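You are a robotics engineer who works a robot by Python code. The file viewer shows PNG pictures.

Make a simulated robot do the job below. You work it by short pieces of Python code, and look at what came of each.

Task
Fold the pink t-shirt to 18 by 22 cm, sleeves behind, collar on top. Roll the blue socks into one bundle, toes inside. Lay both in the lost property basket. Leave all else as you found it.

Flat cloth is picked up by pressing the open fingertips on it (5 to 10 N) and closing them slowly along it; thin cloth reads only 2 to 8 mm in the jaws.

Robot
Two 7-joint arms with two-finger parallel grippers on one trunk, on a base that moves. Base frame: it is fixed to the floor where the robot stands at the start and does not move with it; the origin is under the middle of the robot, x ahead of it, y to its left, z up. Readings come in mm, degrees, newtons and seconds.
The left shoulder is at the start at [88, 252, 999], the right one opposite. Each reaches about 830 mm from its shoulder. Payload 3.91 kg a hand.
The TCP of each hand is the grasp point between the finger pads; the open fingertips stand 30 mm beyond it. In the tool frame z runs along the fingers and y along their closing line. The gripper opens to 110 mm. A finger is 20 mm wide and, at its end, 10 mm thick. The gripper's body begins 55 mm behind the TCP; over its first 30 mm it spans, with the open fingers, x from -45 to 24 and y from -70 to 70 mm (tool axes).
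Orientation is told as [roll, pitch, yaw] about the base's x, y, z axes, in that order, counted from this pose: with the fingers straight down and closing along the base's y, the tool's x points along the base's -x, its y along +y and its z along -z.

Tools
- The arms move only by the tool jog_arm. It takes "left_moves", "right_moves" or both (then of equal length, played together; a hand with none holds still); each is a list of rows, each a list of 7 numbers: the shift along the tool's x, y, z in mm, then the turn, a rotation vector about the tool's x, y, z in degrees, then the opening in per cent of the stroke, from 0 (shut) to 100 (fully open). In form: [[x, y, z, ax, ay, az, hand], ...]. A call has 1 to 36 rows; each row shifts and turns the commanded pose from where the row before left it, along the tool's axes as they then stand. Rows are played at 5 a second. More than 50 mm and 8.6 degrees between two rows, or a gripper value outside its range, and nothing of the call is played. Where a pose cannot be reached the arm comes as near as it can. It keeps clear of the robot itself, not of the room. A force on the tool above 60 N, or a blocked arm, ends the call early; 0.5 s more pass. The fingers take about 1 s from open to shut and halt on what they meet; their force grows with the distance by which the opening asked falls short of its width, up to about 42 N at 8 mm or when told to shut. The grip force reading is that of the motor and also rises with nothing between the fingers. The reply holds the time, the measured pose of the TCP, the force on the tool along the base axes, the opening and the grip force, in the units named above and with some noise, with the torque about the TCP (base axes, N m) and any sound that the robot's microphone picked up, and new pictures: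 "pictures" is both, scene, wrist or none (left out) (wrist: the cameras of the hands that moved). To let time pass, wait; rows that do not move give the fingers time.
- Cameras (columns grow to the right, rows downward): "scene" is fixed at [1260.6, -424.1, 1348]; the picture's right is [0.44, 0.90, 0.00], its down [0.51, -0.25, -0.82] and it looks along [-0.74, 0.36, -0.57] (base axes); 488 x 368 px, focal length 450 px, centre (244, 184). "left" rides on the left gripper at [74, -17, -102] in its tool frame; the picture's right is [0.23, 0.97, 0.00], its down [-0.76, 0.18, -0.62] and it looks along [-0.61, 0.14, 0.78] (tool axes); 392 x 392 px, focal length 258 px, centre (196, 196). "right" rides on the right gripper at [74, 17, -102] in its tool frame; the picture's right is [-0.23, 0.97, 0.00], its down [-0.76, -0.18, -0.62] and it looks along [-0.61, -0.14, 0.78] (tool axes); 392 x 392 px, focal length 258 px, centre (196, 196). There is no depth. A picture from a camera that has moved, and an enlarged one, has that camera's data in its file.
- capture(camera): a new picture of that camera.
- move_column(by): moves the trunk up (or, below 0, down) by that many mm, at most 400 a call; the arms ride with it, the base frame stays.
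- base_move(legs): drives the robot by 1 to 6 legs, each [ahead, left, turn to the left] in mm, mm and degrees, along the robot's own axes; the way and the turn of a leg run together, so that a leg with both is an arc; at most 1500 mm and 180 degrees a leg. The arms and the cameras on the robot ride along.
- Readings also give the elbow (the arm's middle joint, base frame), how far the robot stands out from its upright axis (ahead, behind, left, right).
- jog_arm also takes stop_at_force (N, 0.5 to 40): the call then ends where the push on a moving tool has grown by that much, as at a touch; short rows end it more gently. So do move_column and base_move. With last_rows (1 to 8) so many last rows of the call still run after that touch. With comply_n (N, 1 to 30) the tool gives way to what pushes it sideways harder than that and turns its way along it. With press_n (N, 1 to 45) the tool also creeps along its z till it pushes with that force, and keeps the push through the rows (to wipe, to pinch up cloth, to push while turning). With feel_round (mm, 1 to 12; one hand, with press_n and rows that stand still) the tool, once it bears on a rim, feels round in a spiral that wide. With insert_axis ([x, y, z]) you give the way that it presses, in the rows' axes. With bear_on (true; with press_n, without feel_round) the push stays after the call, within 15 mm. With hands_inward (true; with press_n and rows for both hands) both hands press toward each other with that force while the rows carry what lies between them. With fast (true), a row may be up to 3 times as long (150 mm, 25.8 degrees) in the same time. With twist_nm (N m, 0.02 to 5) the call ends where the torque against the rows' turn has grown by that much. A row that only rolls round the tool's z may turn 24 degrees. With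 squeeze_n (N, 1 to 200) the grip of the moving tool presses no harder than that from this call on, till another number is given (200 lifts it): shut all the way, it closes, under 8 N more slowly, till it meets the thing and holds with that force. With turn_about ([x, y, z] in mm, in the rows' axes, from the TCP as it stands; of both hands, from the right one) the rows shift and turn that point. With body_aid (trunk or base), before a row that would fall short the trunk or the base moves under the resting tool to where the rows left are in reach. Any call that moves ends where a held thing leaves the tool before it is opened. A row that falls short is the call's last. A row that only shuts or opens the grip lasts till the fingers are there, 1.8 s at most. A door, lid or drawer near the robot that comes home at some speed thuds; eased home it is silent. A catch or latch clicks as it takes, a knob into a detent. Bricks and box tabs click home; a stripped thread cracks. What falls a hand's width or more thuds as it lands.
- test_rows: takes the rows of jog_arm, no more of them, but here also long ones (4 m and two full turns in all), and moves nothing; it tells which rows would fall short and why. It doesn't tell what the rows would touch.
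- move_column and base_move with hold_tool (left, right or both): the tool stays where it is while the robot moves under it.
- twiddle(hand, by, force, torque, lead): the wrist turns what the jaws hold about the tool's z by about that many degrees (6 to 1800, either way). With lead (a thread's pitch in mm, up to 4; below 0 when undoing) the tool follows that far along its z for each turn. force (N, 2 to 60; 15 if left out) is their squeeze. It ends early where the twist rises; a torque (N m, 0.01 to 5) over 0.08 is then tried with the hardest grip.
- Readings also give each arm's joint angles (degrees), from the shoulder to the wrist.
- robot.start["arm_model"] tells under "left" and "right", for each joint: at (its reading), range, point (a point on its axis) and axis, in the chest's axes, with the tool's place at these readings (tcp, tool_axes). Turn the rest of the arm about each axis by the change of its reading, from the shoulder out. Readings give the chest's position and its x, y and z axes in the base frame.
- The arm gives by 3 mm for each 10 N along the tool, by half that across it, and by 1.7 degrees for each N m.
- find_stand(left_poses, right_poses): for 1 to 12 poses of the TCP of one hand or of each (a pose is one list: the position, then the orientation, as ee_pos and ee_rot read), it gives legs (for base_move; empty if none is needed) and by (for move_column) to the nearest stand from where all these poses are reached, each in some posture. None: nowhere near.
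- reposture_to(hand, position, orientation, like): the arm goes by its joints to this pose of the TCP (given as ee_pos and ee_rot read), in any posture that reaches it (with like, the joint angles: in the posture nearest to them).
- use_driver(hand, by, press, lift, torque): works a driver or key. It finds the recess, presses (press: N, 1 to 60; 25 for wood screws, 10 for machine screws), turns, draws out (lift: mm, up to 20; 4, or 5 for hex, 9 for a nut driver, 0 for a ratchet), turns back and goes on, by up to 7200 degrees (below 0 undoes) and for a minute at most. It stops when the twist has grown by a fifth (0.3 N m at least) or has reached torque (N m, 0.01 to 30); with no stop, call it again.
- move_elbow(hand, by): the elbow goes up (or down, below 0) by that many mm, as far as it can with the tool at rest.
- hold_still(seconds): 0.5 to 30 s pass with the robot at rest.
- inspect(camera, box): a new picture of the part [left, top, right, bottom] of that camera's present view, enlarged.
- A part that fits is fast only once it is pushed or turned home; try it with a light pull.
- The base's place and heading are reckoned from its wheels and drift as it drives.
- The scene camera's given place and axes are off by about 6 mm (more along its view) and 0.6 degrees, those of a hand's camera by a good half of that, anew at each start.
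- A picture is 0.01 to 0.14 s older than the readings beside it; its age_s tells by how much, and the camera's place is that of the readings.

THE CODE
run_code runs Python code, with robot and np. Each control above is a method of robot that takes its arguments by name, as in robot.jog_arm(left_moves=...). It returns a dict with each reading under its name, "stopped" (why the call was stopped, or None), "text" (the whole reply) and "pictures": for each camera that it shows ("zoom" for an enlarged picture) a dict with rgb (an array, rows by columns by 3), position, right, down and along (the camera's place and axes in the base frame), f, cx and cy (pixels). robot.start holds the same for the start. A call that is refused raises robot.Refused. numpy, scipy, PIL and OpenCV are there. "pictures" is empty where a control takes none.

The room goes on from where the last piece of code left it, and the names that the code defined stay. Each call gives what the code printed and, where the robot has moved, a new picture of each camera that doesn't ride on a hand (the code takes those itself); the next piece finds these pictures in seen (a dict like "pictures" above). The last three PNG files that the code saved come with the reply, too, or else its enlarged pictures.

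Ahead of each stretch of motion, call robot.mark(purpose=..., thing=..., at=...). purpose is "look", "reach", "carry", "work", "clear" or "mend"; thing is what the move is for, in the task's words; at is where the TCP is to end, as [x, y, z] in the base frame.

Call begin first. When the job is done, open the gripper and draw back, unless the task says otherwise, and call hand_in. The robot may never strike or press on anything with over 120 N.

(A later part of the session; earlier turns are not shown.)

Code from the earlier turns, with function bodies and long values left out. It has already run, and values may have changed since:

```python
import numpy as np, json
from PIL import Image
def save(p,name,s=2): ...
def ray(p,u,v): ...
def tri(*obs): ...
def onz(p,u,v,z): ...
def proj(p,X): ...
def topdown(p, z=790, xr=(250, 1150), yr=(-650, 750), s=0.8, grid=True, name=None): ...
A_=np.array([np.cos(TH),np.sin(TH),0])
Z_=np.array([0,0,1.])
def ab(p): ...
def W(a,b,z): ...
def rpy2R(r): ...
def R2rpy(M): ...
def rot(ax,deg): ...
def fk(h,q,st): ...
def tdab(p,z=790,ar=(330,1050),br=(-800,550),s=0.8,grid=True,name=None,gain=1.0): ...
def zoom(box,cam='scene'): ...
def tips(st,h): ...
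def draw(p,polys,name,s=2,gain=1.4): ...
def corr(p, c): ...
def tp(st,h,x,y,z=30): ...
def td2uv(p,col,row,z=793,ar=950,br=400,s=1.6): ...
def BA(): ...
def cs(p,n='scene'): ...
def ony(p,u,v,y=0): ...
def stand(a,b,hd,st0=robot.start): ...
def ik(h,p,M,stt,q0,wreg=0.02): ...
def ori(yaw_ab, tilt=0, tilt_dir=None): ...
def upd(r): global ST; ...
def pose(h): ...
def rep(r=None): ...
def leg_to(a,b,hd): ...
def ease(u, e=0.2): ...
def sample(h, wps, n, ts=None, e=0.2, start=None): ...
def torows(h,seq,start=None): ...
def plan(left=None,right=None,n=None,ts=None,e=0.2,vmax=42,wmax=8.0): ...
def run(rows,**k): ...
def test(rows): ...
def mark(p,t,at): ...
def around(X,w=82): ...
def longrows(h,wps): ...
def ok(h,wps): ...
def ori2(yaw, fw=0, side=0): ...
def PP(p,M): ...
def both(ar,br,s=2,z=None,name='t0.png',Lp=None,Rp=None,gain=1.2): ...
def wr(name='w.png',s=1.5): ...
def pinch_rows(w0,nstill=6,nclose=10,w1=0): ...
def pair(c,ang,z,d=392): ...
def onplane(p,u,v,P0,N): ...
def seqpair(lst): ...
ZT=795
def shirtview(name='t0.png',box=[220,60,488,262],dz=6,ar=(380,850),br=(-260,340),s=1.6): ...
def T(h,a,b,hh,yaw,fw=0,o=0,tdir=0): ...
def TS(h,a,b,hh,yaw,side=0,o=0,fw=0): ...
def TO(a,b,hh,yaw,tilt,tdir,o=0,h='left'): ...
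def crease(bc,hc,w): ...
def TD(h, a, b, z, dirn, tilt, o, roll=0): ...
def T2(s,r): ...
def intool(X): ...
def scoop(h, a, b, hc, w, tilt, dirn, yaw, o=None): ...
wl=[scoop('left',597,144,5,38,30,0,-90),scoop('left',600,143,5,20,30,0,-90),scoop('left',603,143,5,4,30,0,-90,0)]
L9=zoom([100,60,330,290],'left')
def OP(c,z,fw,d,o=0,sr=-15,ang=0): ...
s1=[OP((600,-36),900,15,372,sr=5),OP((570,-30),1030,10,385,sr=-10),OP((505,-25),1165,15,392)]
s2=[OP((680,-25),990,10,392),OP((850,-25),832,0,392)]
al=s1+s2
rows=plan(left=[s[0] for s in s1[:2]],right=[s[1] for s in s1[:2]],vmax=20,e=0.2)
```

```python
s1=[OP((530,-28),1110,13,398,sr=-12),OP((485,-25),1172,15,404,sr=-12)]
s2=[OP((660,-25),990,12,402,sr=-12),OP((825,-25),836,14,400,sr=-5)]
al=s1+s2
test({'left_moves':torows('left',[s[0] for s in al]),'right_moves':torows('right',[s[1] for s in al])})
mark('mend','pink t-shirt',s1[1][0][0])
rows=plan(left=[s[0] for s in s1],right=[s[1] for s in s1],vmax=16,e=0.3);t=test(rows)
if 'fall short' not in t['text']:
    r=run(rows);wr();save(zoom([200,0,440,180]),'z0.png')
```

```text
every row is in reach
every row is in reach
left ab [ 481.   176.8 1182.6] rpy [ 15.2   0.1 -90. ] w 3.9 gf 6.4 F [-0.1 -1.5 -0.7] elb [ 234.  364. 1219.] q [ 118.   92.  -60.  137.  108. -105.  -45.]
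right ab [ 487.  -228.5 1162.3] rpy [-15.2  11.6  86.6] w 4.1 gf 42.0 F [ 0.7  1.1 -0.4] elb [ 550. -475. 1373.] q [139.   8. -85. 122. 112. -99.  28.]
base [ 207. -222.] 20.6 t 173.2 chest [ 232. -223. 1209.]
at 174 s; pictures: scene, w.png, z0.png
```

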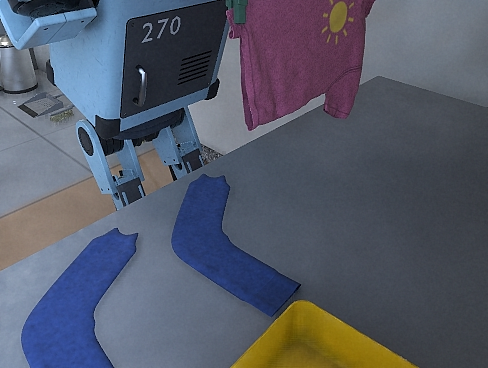

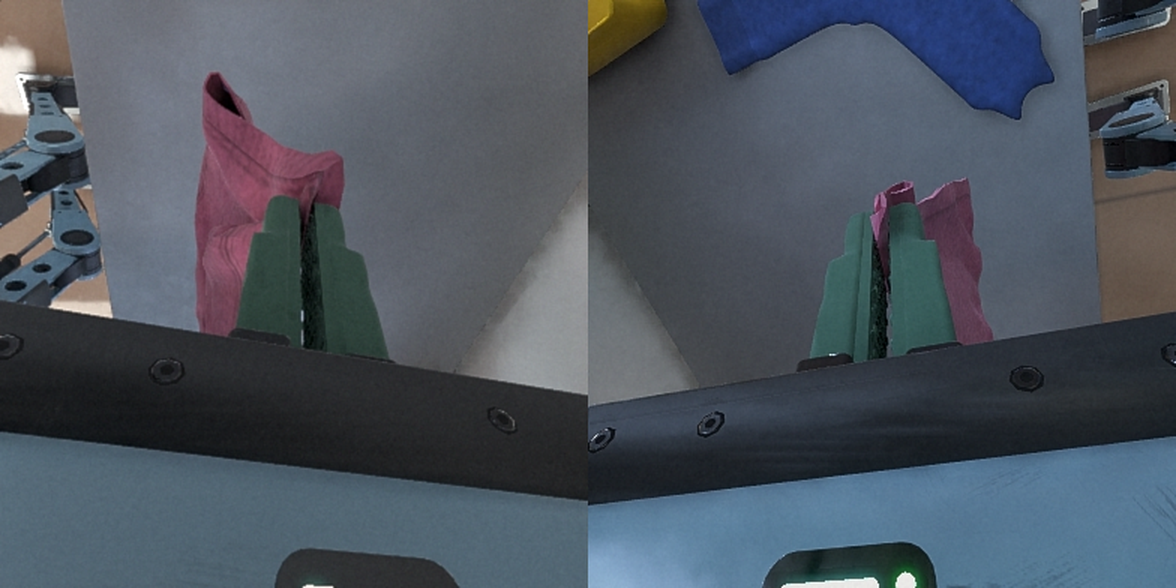

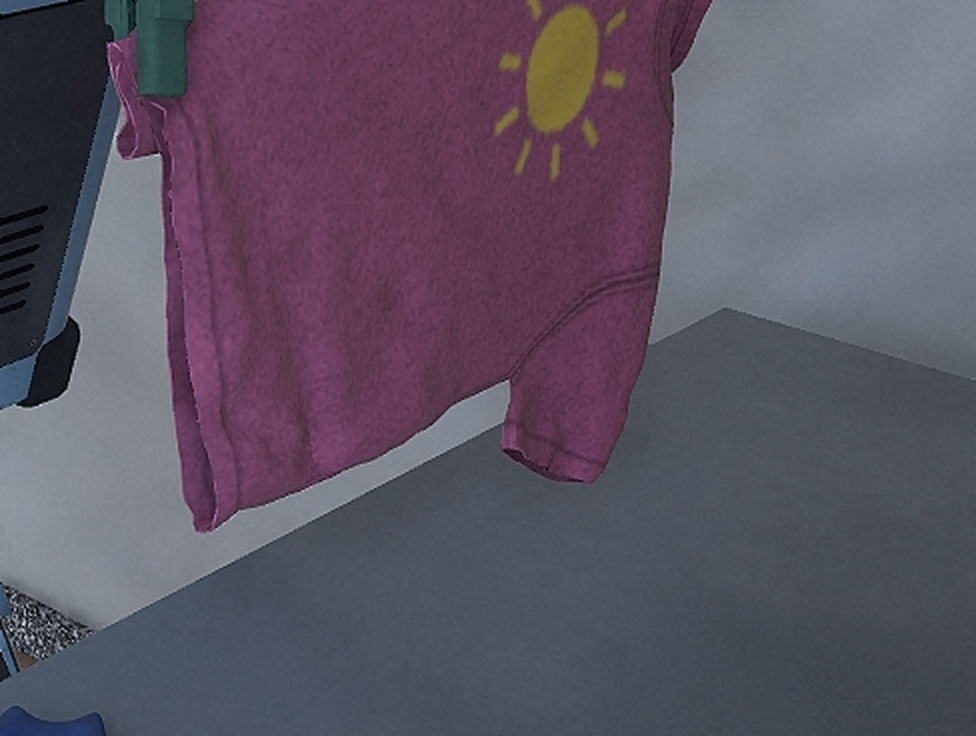

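```python
Zc=cs(zoom([200,0,440,180]))
for nm,u,v in [('hem corner',205,530),('armpit',511,377),('sleeve tip',593,482),('sleeve low',503,450),('sun',562,68),('flap corner',130,157),('shoulder',660,272)]:
    print(nm,[ab(onplane(Zc,u/2,v/2,W(a_,0,0),A_)).round() for a_ in (478,490)])
```

```text
hem corner [array([ 478., -187.,  903.]), array([ 490., -199.,  912.])]
armpit [array([478.,  68., 915.]), array([490.,  50., 924.])]
sleeve tip [array([478., 176., 811.]), array([490., 156., 822.])]
sleeve low [array([478.,  69., 868.]), array([490.,  52., 877.])]
sun [array([ 478.,   79., 1090.]), array([ 490.,   62., 1095.])]
flap corner [array([ 478., -239., 1104.]), array([ 490., -251., 1109.])]
shoulder [array([478., 216., 944.]), array([490., 195., 952.])]
at 174 s; pictures: 410_zoom.png
```

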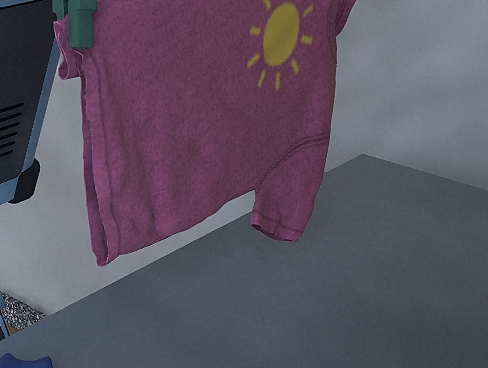

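```python
s2=[OP((515,-25),1146,14,402,sr=-12),OP((600,-25),1078,12,402,sr=-12),OP((700,-25),978,12,401,sr=-12),OP((790,-25),888,14,400,sr=-10)]
endL=TO(838,174,9,-90,18,0);Mr=ori2(90,20,-8);endR=(W(820,-228,797+10)-30*Mr[:,2],Mr,0)
wl=[s[0] for s in s2]+[endL];wr_=[s[1] for s in s2]+[endR]
mark('work','pink t-shirt',endL[0])
rows=plan(left=wl,right=wr_,n=34,ts=[45,155,297,424,500],e=0.15);t=test(rows)
if 'fall short' not in t['text']:
    r=run(rows);wr();Z=shirtview(ar=(420,890),br=(-300,300),box=[240,80,488,267]);save(Z,'z0.png')
```

```text
every row is in reach
left ab [827.9 175.3 836.4] rpy [ 17.6   0.2 -90.1] w 3.9 gf 6.2 F [-0.2 -0.6  0.5] elb [ 483.  239. 1107.] q [ 88.  42. -86.  62.  74. -58. -69.]
right ab [ 809.7 -222.7  836.4] rpy [-20.3   7.8  87.2] w 4.1 gf 42.2 F [ 0.7 -0.   1.4] elb [ 587. -429. 1138.] q [ 100.   -0. -113.   58.   71.  -65.  -17.]
base [ 207. -222.] 20.6 t 180.8 chest [ 232. -223. 1209.]
at 181 s; pictures: scene, w.png, t0.png, z0.png
```

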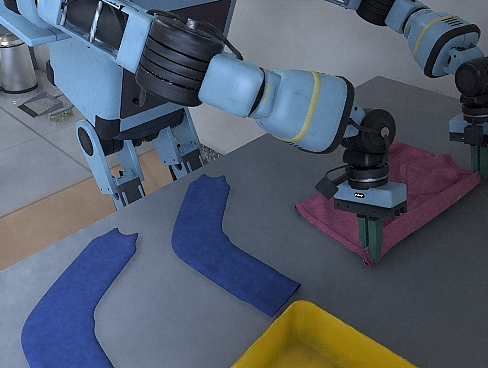

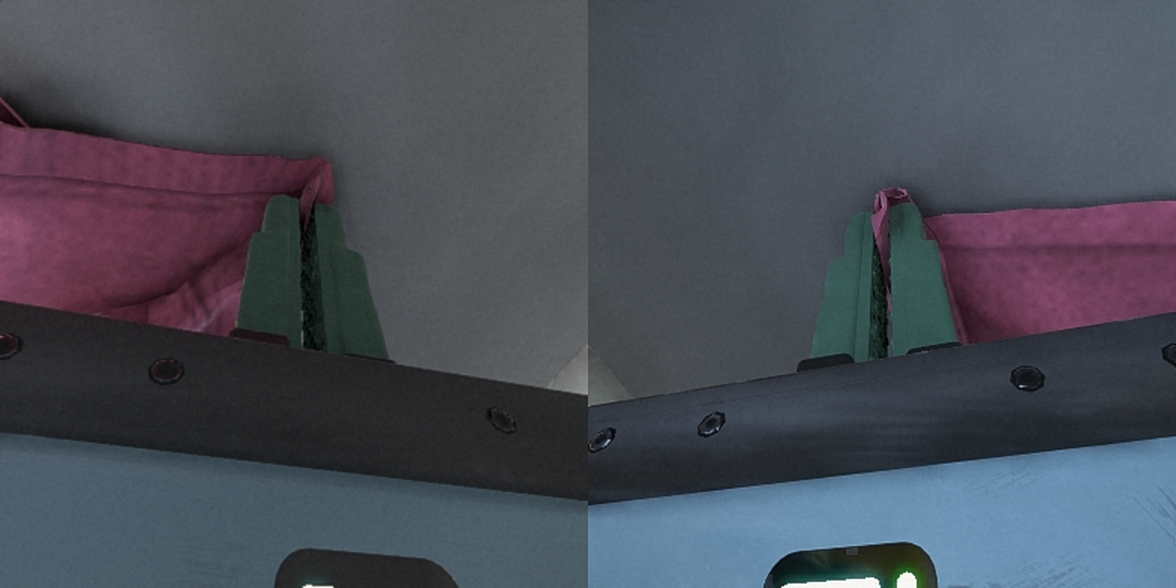

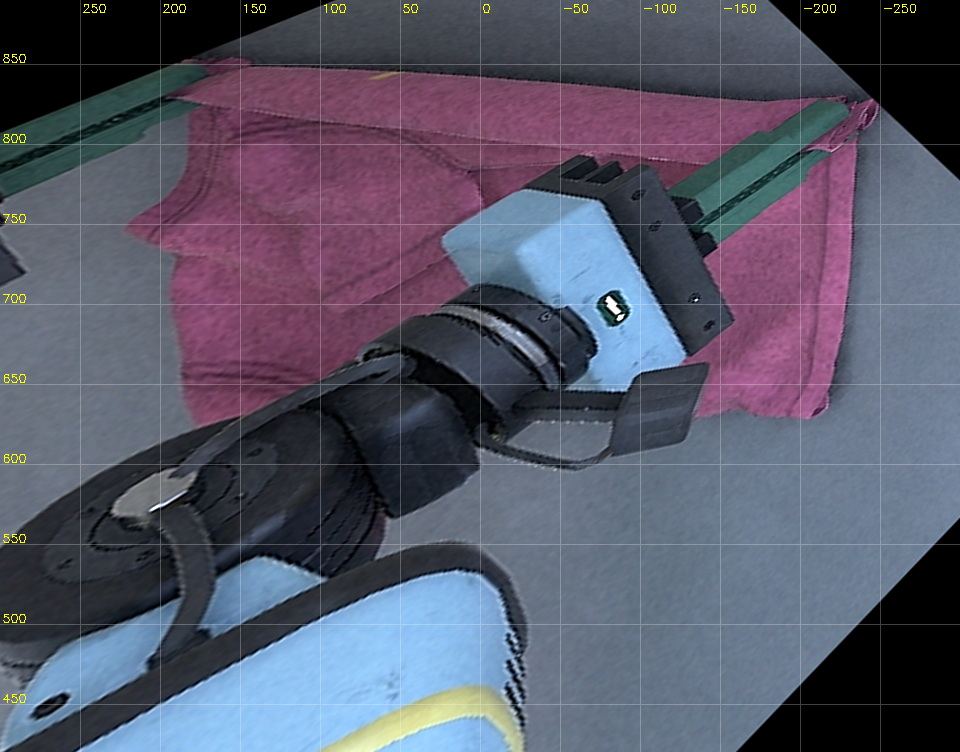

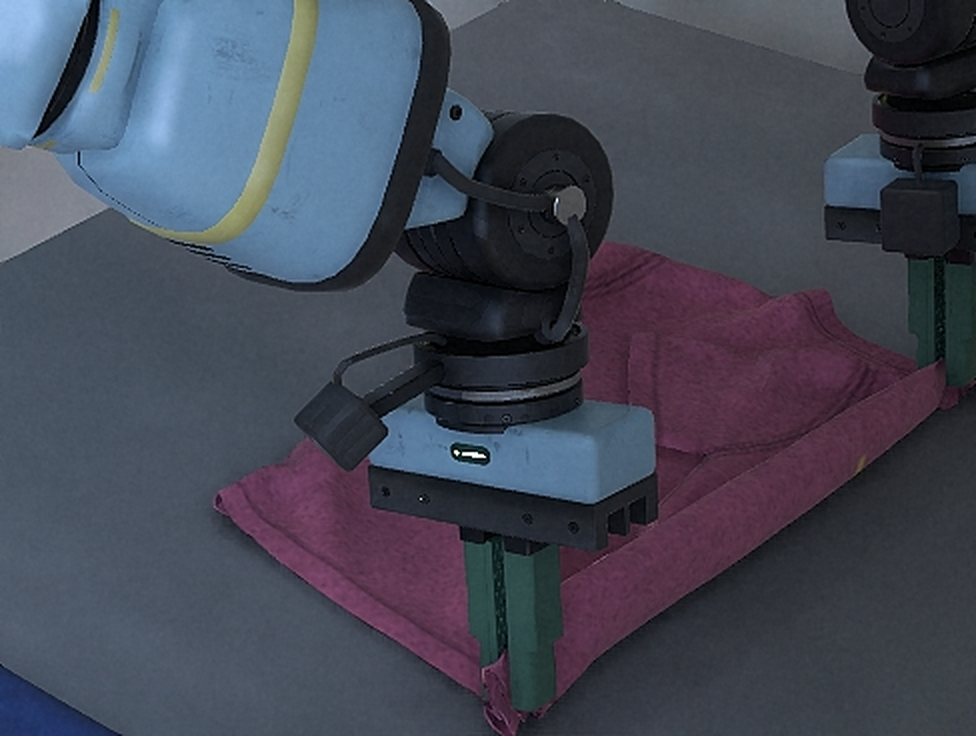

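```python
def RR(a,b,hh,fw,sr,o):
    M=ori2(90,fw,sr);return (W(a,b,797+hh)-30*M[:,2],M,o)
wl=[TO(851,174,10,-90,22,0,34),TO(866,174,24,-90,26,0,40),TO(860,174,65,-90,22,0,40)]
wr_=[RR(836,-228,13,24,-5,36),RR(862,-228,32,30,-3,44),RR(862,-228,80,28,0,44)]
wl2=[TO(700,150,125,-90,8,0,44),TO(560,110,125,-90,0,0,46)]
wr2=[RR(730,-240,135,10,0,44),RR(600,-250,130,0,8,46)]
mark('clear','pink t-shirt',wl[2][0])
rows=plan(left=wl,right=wr_,n=12,ts=[5,9,12],e=0.08);t=test(rows)
r=run(rows)
mark('reach','pink t-shirt',wl2[-1][0])
r=run(plan(left=wl2,right=wr2))
wr();Z=shirtview(ar=(440,910),br=(-300,300),box=[240,80,488,267]);save(Z,'z0.png')
```

```text
every row is in reach
left ab [848.3 173.1 892.2] rpy [ 22.2  -0.2 -89.8] w 40.0 gf 0.0 F [ 0.1 -0.6  0. ] elb [ 483.  247. 1130.] q [ 92.  43. -85.  65.  73. -58. -67.]
right ab [ 848.3 -228.4  903.1] rpy [-28.    0.   90.2] w 42.7 gf 0.0 F [ 0.2  0.2 -0.3] elb [ 595. -468. 1176.] q [ 106.    6. -111.   66.   68.  -58.  -16.]
base [ 207. -222.] 20.6 t 184.0 chest [ 232. -223. 1209.]
left ab [560.5 110.6 955.5] rpy [  0.    0.2 -90.2] w 45.9 gf 0.0 F [ 0.2 -0.2 -0.3] elb [ 358.  341. 1175.] q [ 97.  72. -87. 128.  81. -85. -36.]
right ab [ 600.1 -254.7  956.1] rpy [ 0.1 -8.  89.7] w 45.6 gf 0.1 F [ 0.  -0.3 -0.4] elb [ 579. -581. 1216.] q [ 113.   26. -105.  115.   87.  -69.    2.]
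base [ 207. -222.] 20.6 t 186.4 chest [ 232. -223. 1209.]
at 186 s; pictures: scene, w.png, t0.png, z0.png
```

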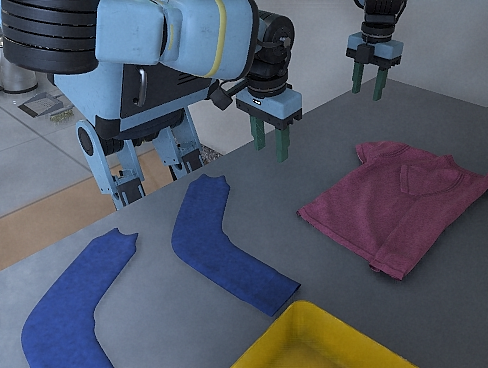

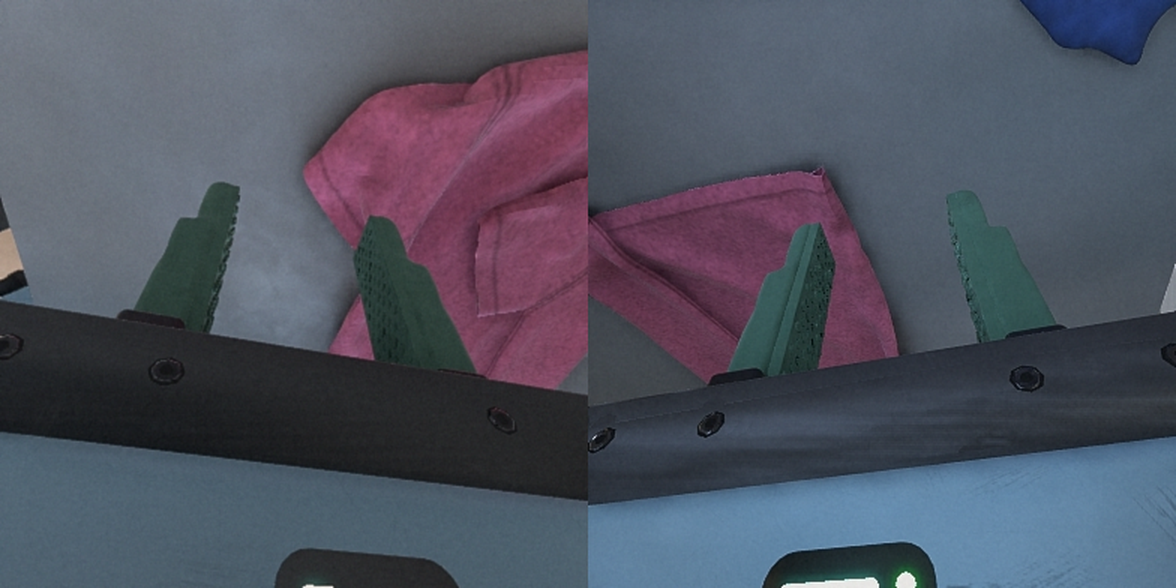

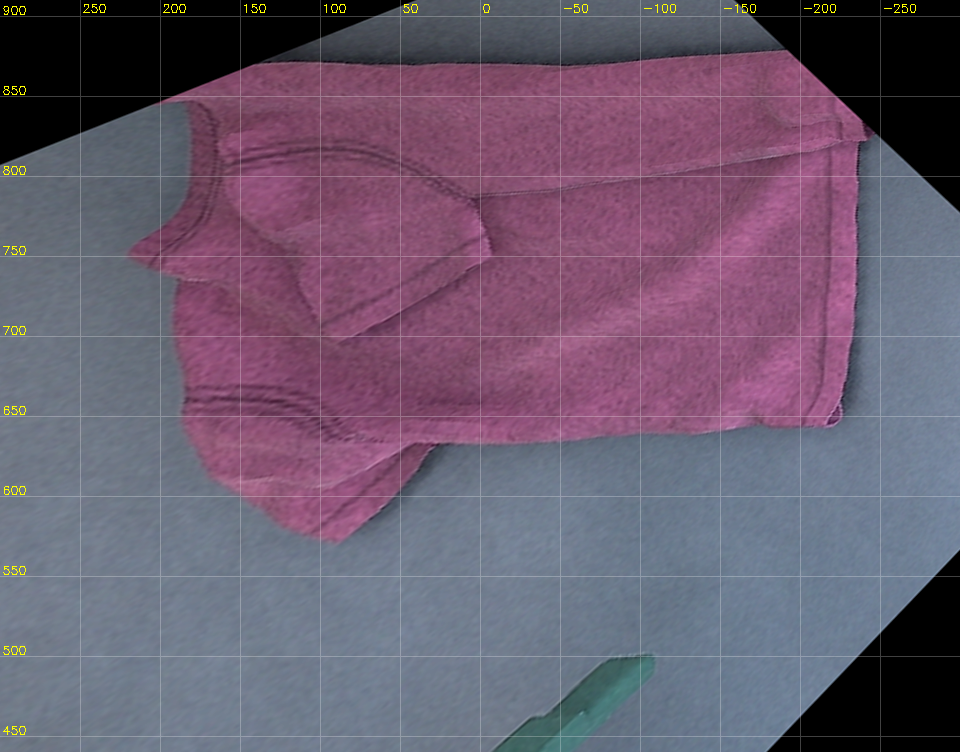

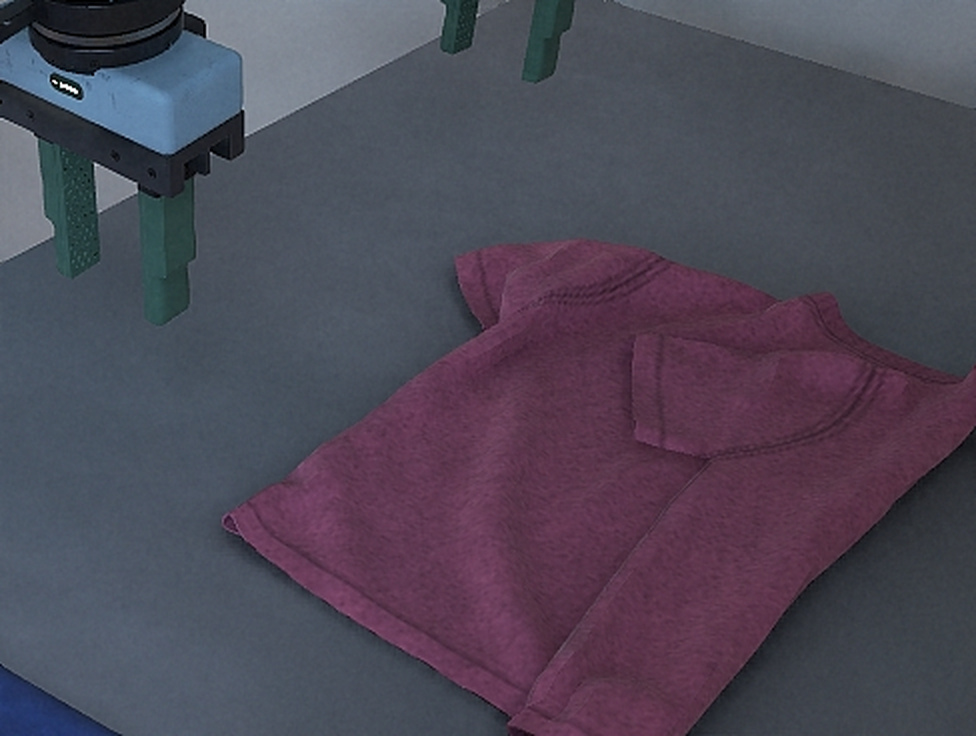

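```python
def br(p,g=1.4):
    q=dict(p);q['rgb']=np.clip(p['rgb']*float(g),0,255).astype(np.uint8);return q
both((520,800),((-20,220),(-280,-60)),s=2.6,z=ZT+6,name='t0.png',gain=1.3)
save(br(zoom([340,125,422,187])),'z0.png')
save(br(zoom([280,170,420,290])),'z1.png')
```

```text
at 186 s; pictures: t0.png, z0.png, z1.png
```

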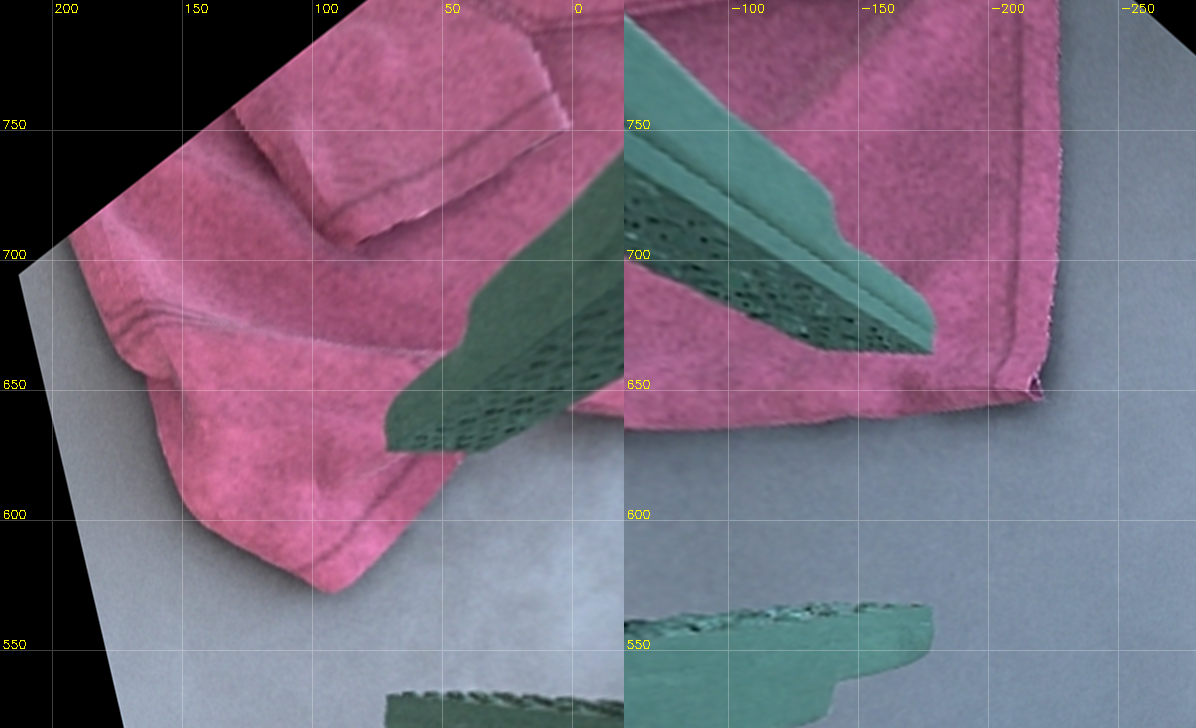

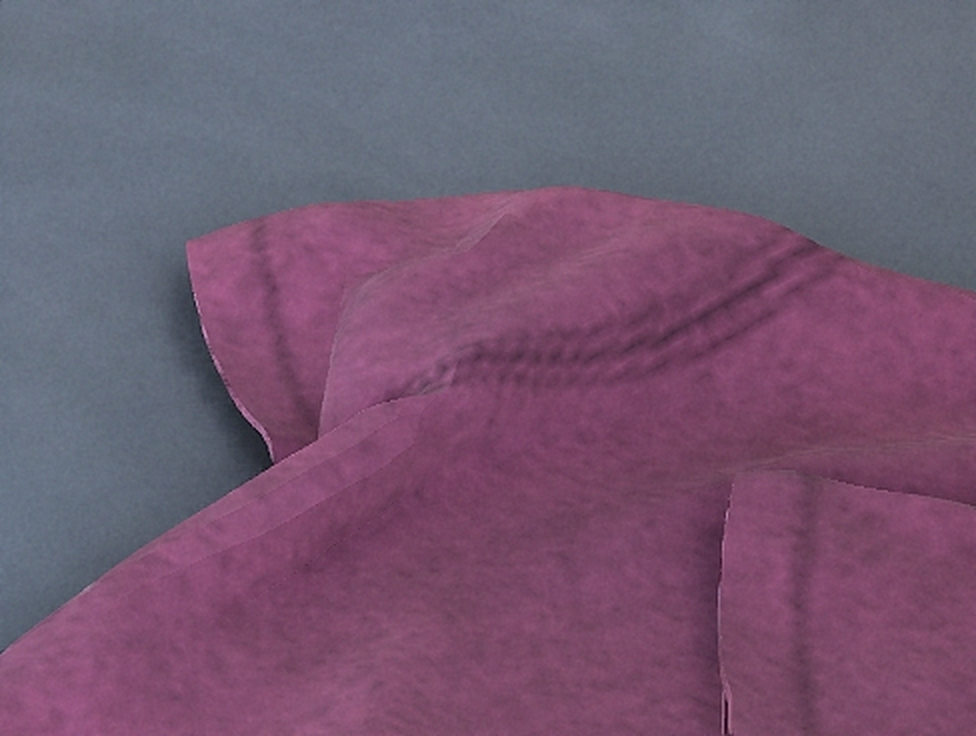

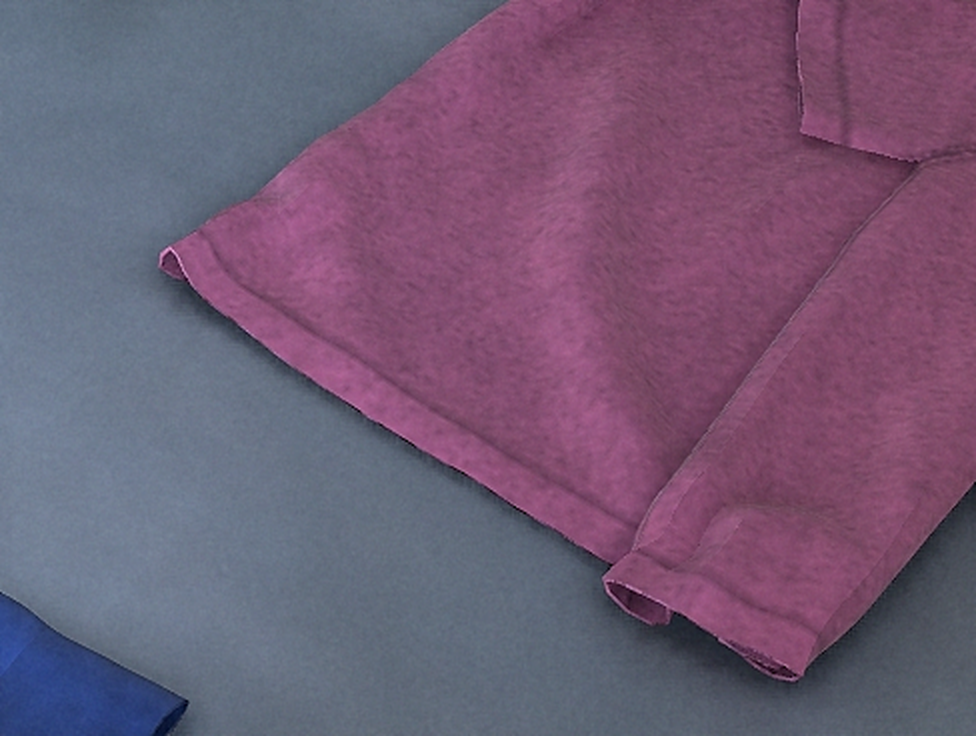

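```python
dl=-28;vl=np.array([np.cos(np.radians(dl)),np.sin(np.radians(dl))]);eL=np.array([587,121.]);eR=np.array([645,-203.])
def scL(off,hc,w,o=None): return scoop('left',*(eL+vl*off),hc,w,22,dl,dl-90,o)
def scR(off,hc,w,o=None): return scoop('right',eR[0]+off,eR[1],hc,w,22,0,90,o)
wl=[scL(-22,45,40),scL(-12,6,40),scL(0,3.5,40)];wr_=[scR(-22,45,40),scR(-12,7,40),scR(0,4,40)]
mark('reach','pink t-shirt',wl[-1][0])
rows=plan(left=wl,right=wr_,vmax=20,e=0.25);test(rows);r=run(rows)
def wz(name='w.png',bl=[100,60,330,290],br_=[62,60,292,290],g=1.3):
    a=[br(zoom(bl,'left'),g)['rgb'],br(zoom(br_,'right'),g)['rgb']]
    im=Image.fromarray(np.hstack(a));im.resize((int(im.width*1.5),int(im.height*1.5)),Image.LANCZOS).save(name)
wz();save(br(zoom([335,120,417,182])),'z0.png');save(br(around(W(660,-205,805),82)),'z1.png')
```

```text
every row is in reach
left ab [592.9 117.5 838.7] rpy [  21.9   -0.2 -117.7] w 40.0 gf 0.1 F [-0.2 -0.2 -0.1] elb [ 331.  346. 1147.] q [ 82.  74. -97. 121.  55. -47. -62.]
right ab [ 652.3 -202.   837. ] rpy [-21.9  -0.3  90.5] w 39.6 gf 0.0 F [ 0.4 -0.1 -0.3] elb [ 592. -476. 1158.] q [ 104.    7. -118.   99.   55.  -68.   18.]
base [ 207. -222.] 20.6 t 189.7 chest [ 232. -223. 1210.]
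at 190 s; pictures: scene, w.png, z0.png, z1.png
```

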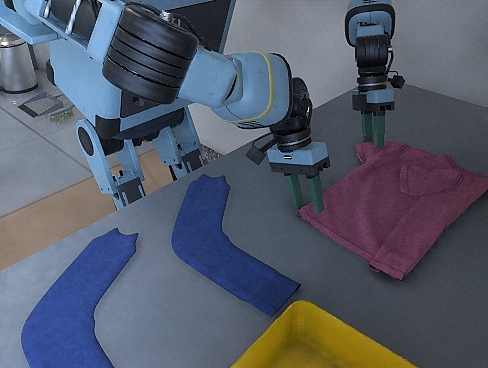

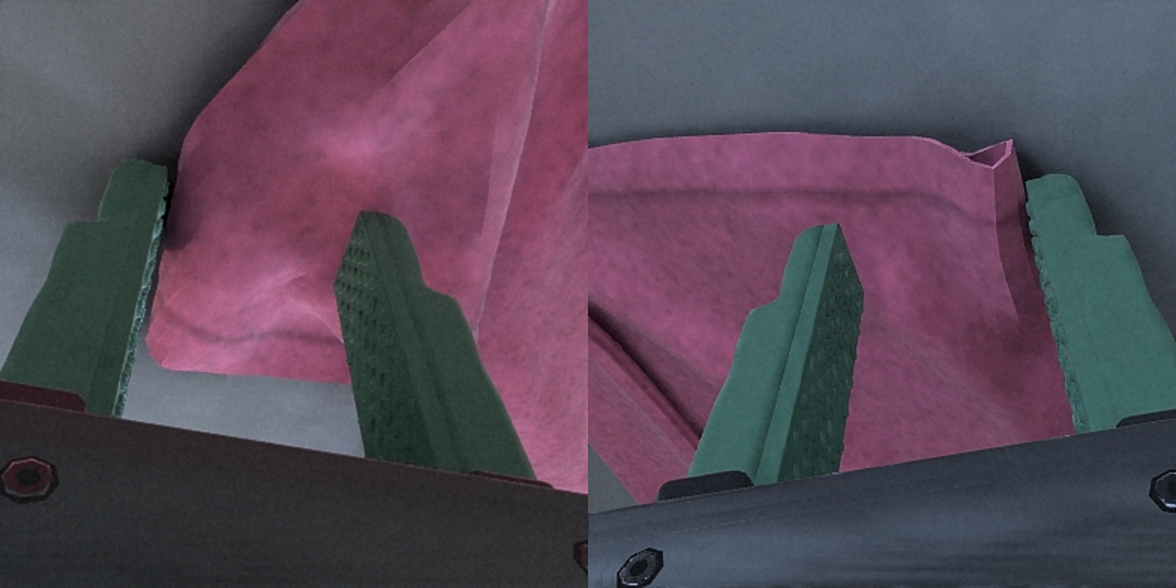

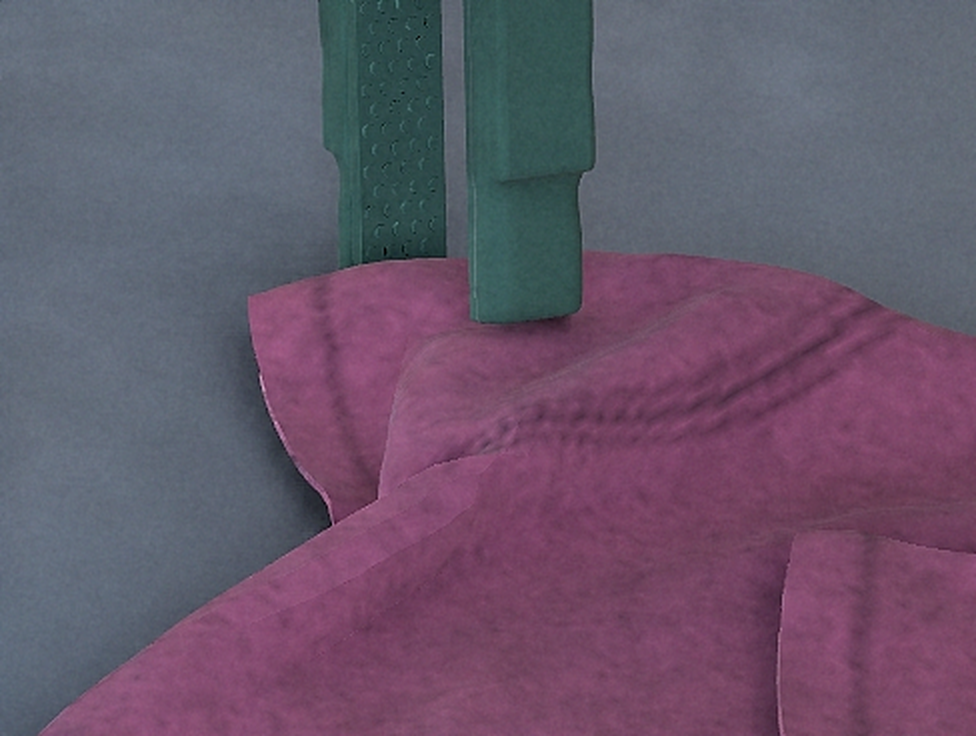

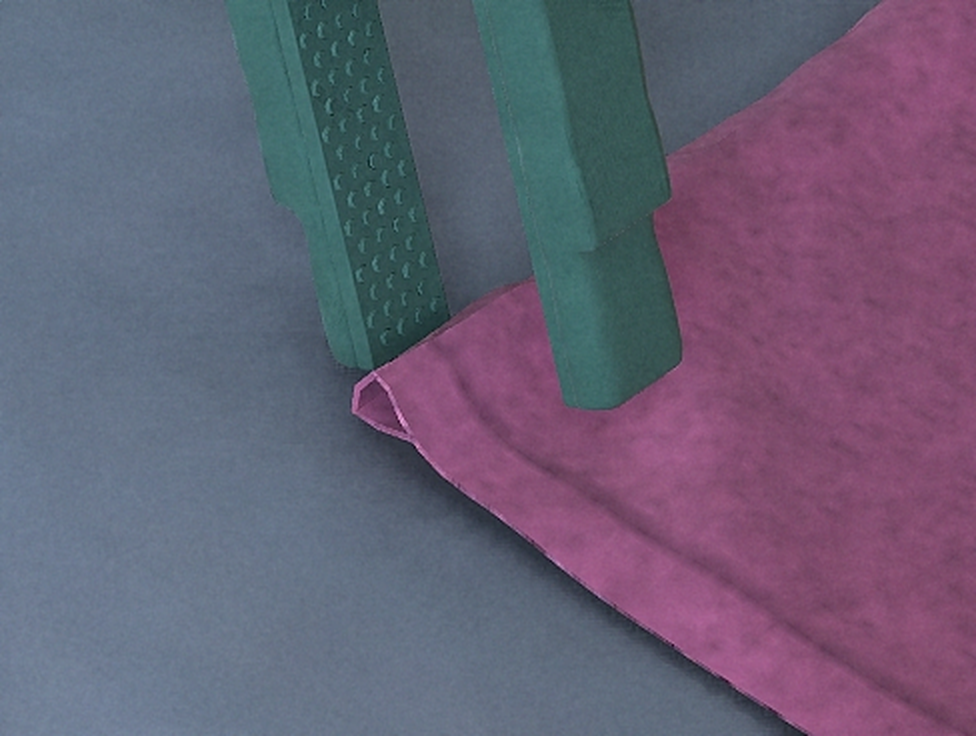

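```python
def scL(off,hc,w,tl,o=None): return scoop('left',*(eL+vl*off),hc,w,tl,dl,dl-90,o)
def scR(off,hc,w,tl,o=None): return scoop('right',eR[0]+off,eR[1],hc,w,tl,0,90,o)
wl=[scL(3,2,36,16),scL(6,2,20,16),scL(9,2.5,4,16,0)];wr_=[scR(3,2.5,36,14),scR(6,2.5,20,14),scR(9,3,4,14,0)]
mark('work','pink t-shirt',wl[-1][0])
rows=plan(left=wl,right=wr_,n=10,ts=[3,7,10],e=0.05)
for k in rows: rows[k]+=[[0]*7]*2
r=run(rows)
wz();save(br(zoom([335,120,417,182])),'z0.png');save(br(around(W(660,-205,805),82)),'z1.png')
```

```text
left ab [589.9 118.9 833.2] rpy [  16.5    0.2 -118.2] w 2.4 gf 41.9 F [ 1.2 -0.5  3.1] elb [ 342.  342. 1143.] q [ 83.  72. -97. 120.  58. -53. -64.]
right ab [ 648.9 -203.6  830.2] rpy [-14.2   0.   90. ] w 2.0 gf 42.4 F [0.9 0.4 2.4] elb [ 592. -478. 1155.] q [ 103.    8. -116.   96.   65.  -66.   11.]
base [ 207. -222.] 20.6 t 192.1 chest [ 232. -223. 1210.]
at 192 s; pictures: scene, w.png, z0.png, z1.png
```

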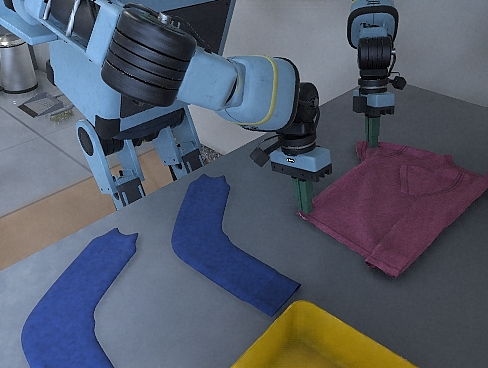

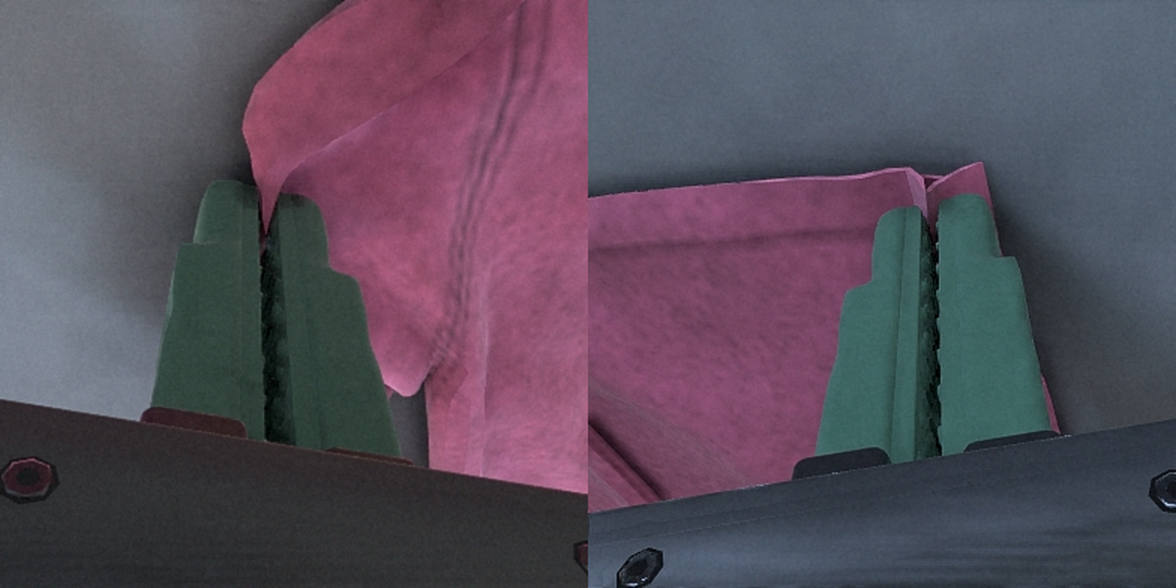

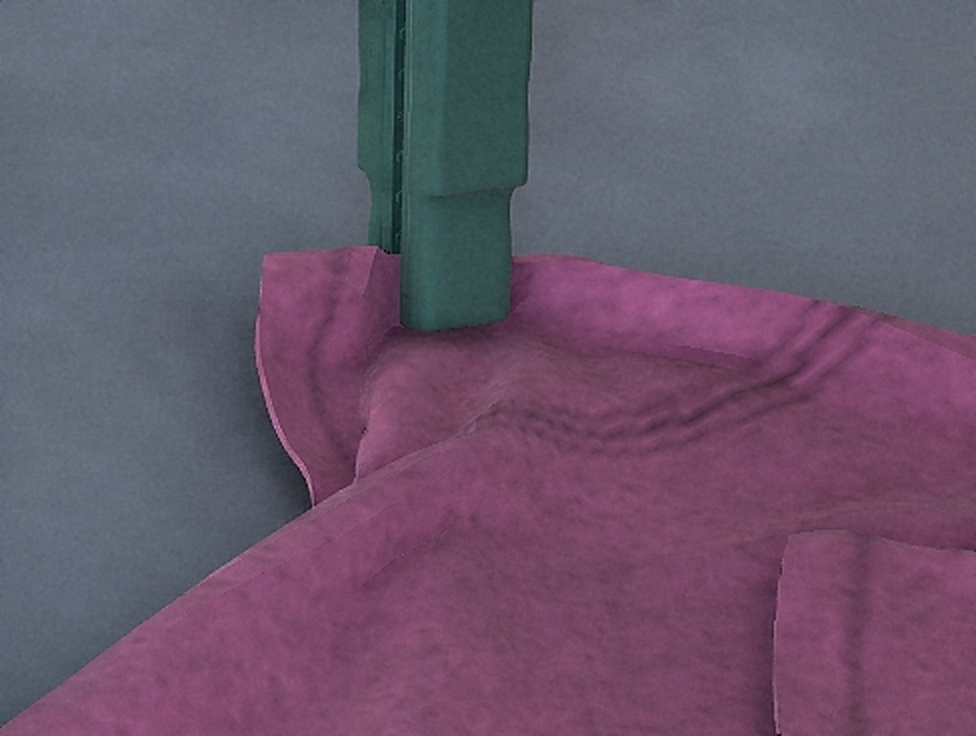

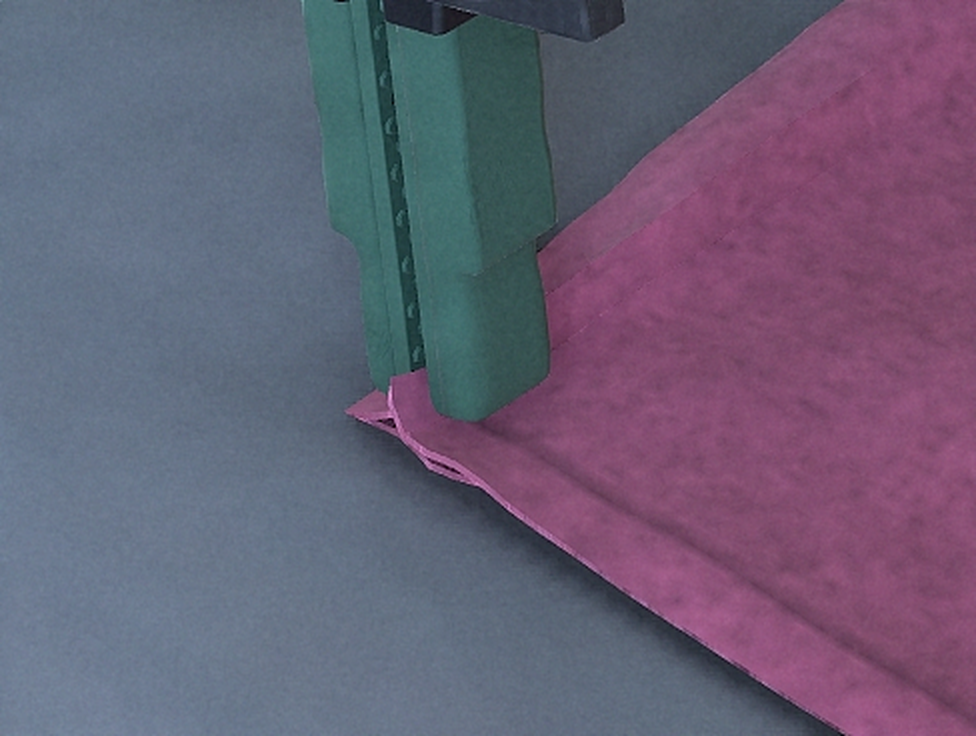

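```python
Z=shirtview(ar=(440,910),br=(-300,300),box=[240,90,488,290],name='t1.png')
def LL(a,b,hh,dr,tl,o=0): return TO(a,b,hh,dr-90,tl,dr,o)
wl=[LL(596,118,50,-22,14),LL(620,116,115,-8,8),LL(680,114,160,10,4),LL(730,112,120,25,2),LL(772,111,68,35,0)]
wr_=[RR(652,-204,18,12,0,0),RR(660,-204,42,8,0,0),RR(684,-204,66,2,0,0),RR(706,-204,58,-5,0,0),RR(722,-204,40,-10,0,0)]
mark('work','pink t-shirt',W(812,110,850))
rows=plan(left=wl,right=wr_,n=22,e=0.15);test(rows);r=run(rows)
both((620,900),((-20,240),(-280,-40)),s=2,z=ZT+9,name='t0.png');save(br(zoom([280,100,488,290])),'z0.png')
```

```text
every row is in reach
left ab [772.3 110.8 896.5] rpy [ -0.2   0.  -55.2] w 2.4 gf 41.5 F [-0.3  0.2 -0.3] elb [ 495.  235. 1140.] q [ 96.  41. -88.  73.  82. -81. -25.]
right ab [ 726.8 -204.   866.1] rpy [ 9.7  0.1 89.8] w 2.0 gf 41.6 F [ 0.3 -0.1 -0.4] elb [ 590. -446. 1143.] q [ 100.    3. -104.   60.   98.  -78.  -31.]
base [ 207. -222.] 20.6 t 196.9 chest [ 232. -223. 1209.]
at 197 s; pictures: scene, t1.png, t0.png, z0.png
```

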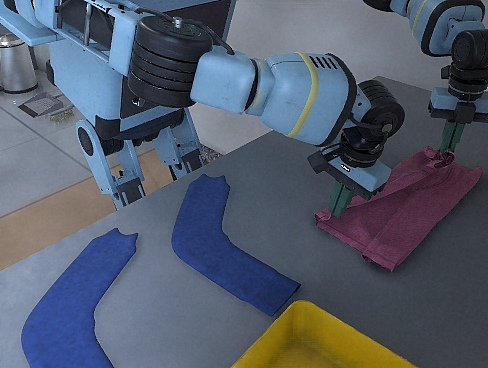

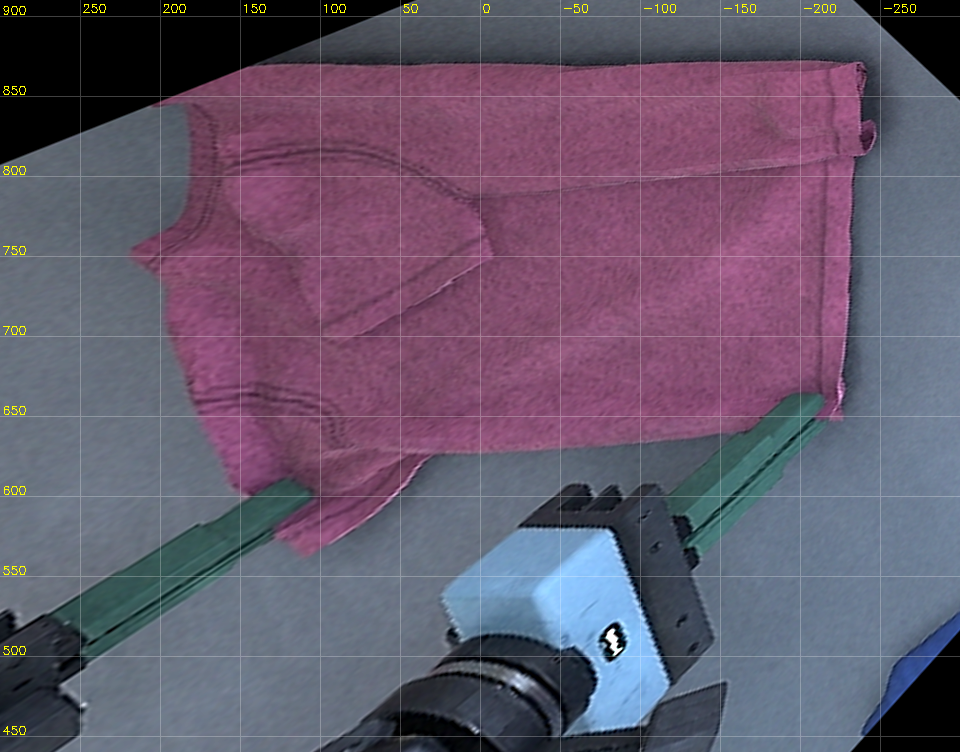

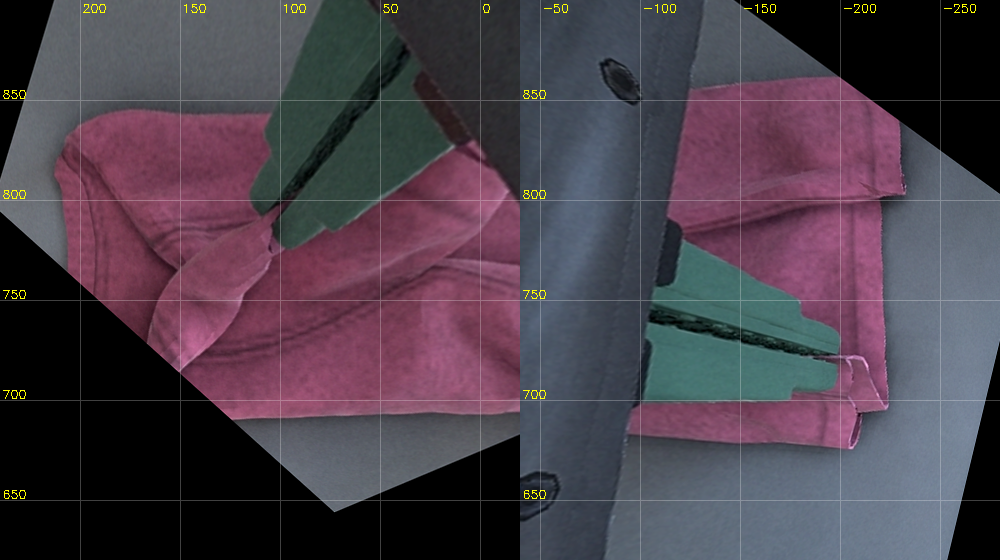

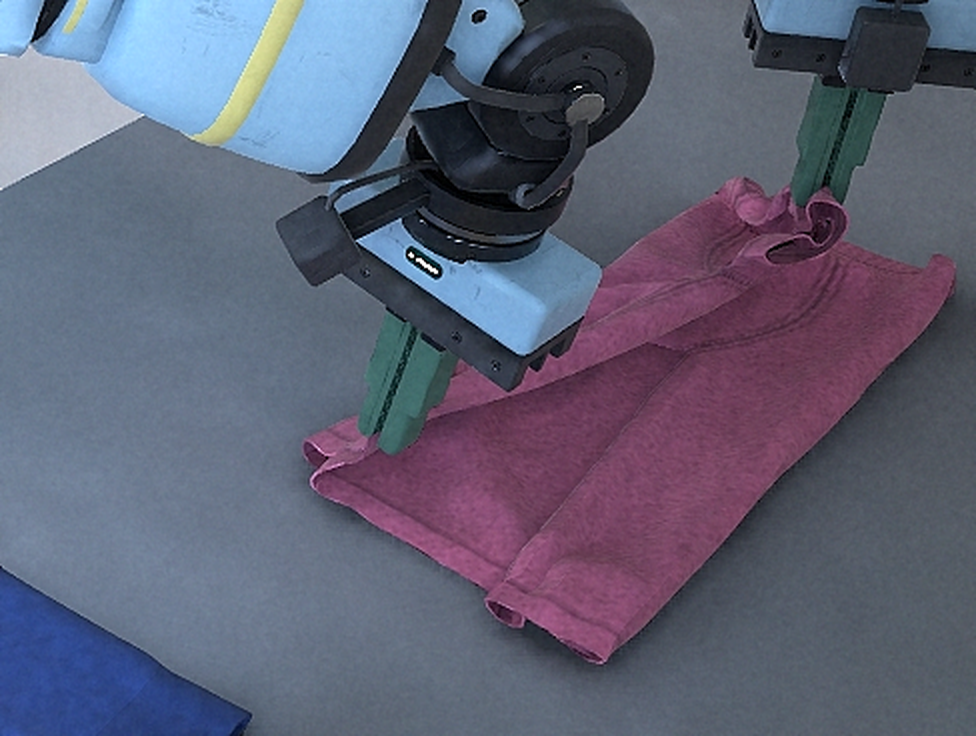

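```python
wl=[LL(725,113,118,22,0),LL(668,115,138,8,2),LL(645,115,110,0,4)]
wr_=[RR(708,-204,54,-6,0,0),RR(692,-204,62,0,0,0),RR(684,-204,58,2,0,0)]
mark('mend','pink t-shirt',wl[-1][0])
rows=plan(left=wl,right=wr_,n=16,e=0.2);test(rows);r=run(rows)
both((600,900),((-20,240),(-280,-40)),s=2,z=ZT+9,name='t0.png');save(br(zoom([280,100,488,290])),'z0.png')
Z=shirtview(ar=(540,910),br=(-300,300),box=[240,90,488,290],name='t1.png')
```

```text
every row is in reach
left ab [643.6 115.4 940.1] rpy [  3.7   0.2 -89.8] w 2.4 gf 42.4 F [ 0.  -0.2 -0.1] elb [ 403.  319. 1166.] q [ 97.  63. -88. 112.  79. -82. -42.]
right ab [ 683.3 -203.4  884.7] rpy [-1.5  0.2 89.9] w 2.0 gf 41.8 F [ 0.4 -0.3 -0.3] elb [ 595. -483. 1176.] q [ 106.    9. -108.   85.   87.  -71.  -10.]
base [ 207. -222.] 20.6 t 200.5 chest [ 232. -223. 1209.]
at 201 s; pictures: scene, t0.png, z0.png, t1.png
```

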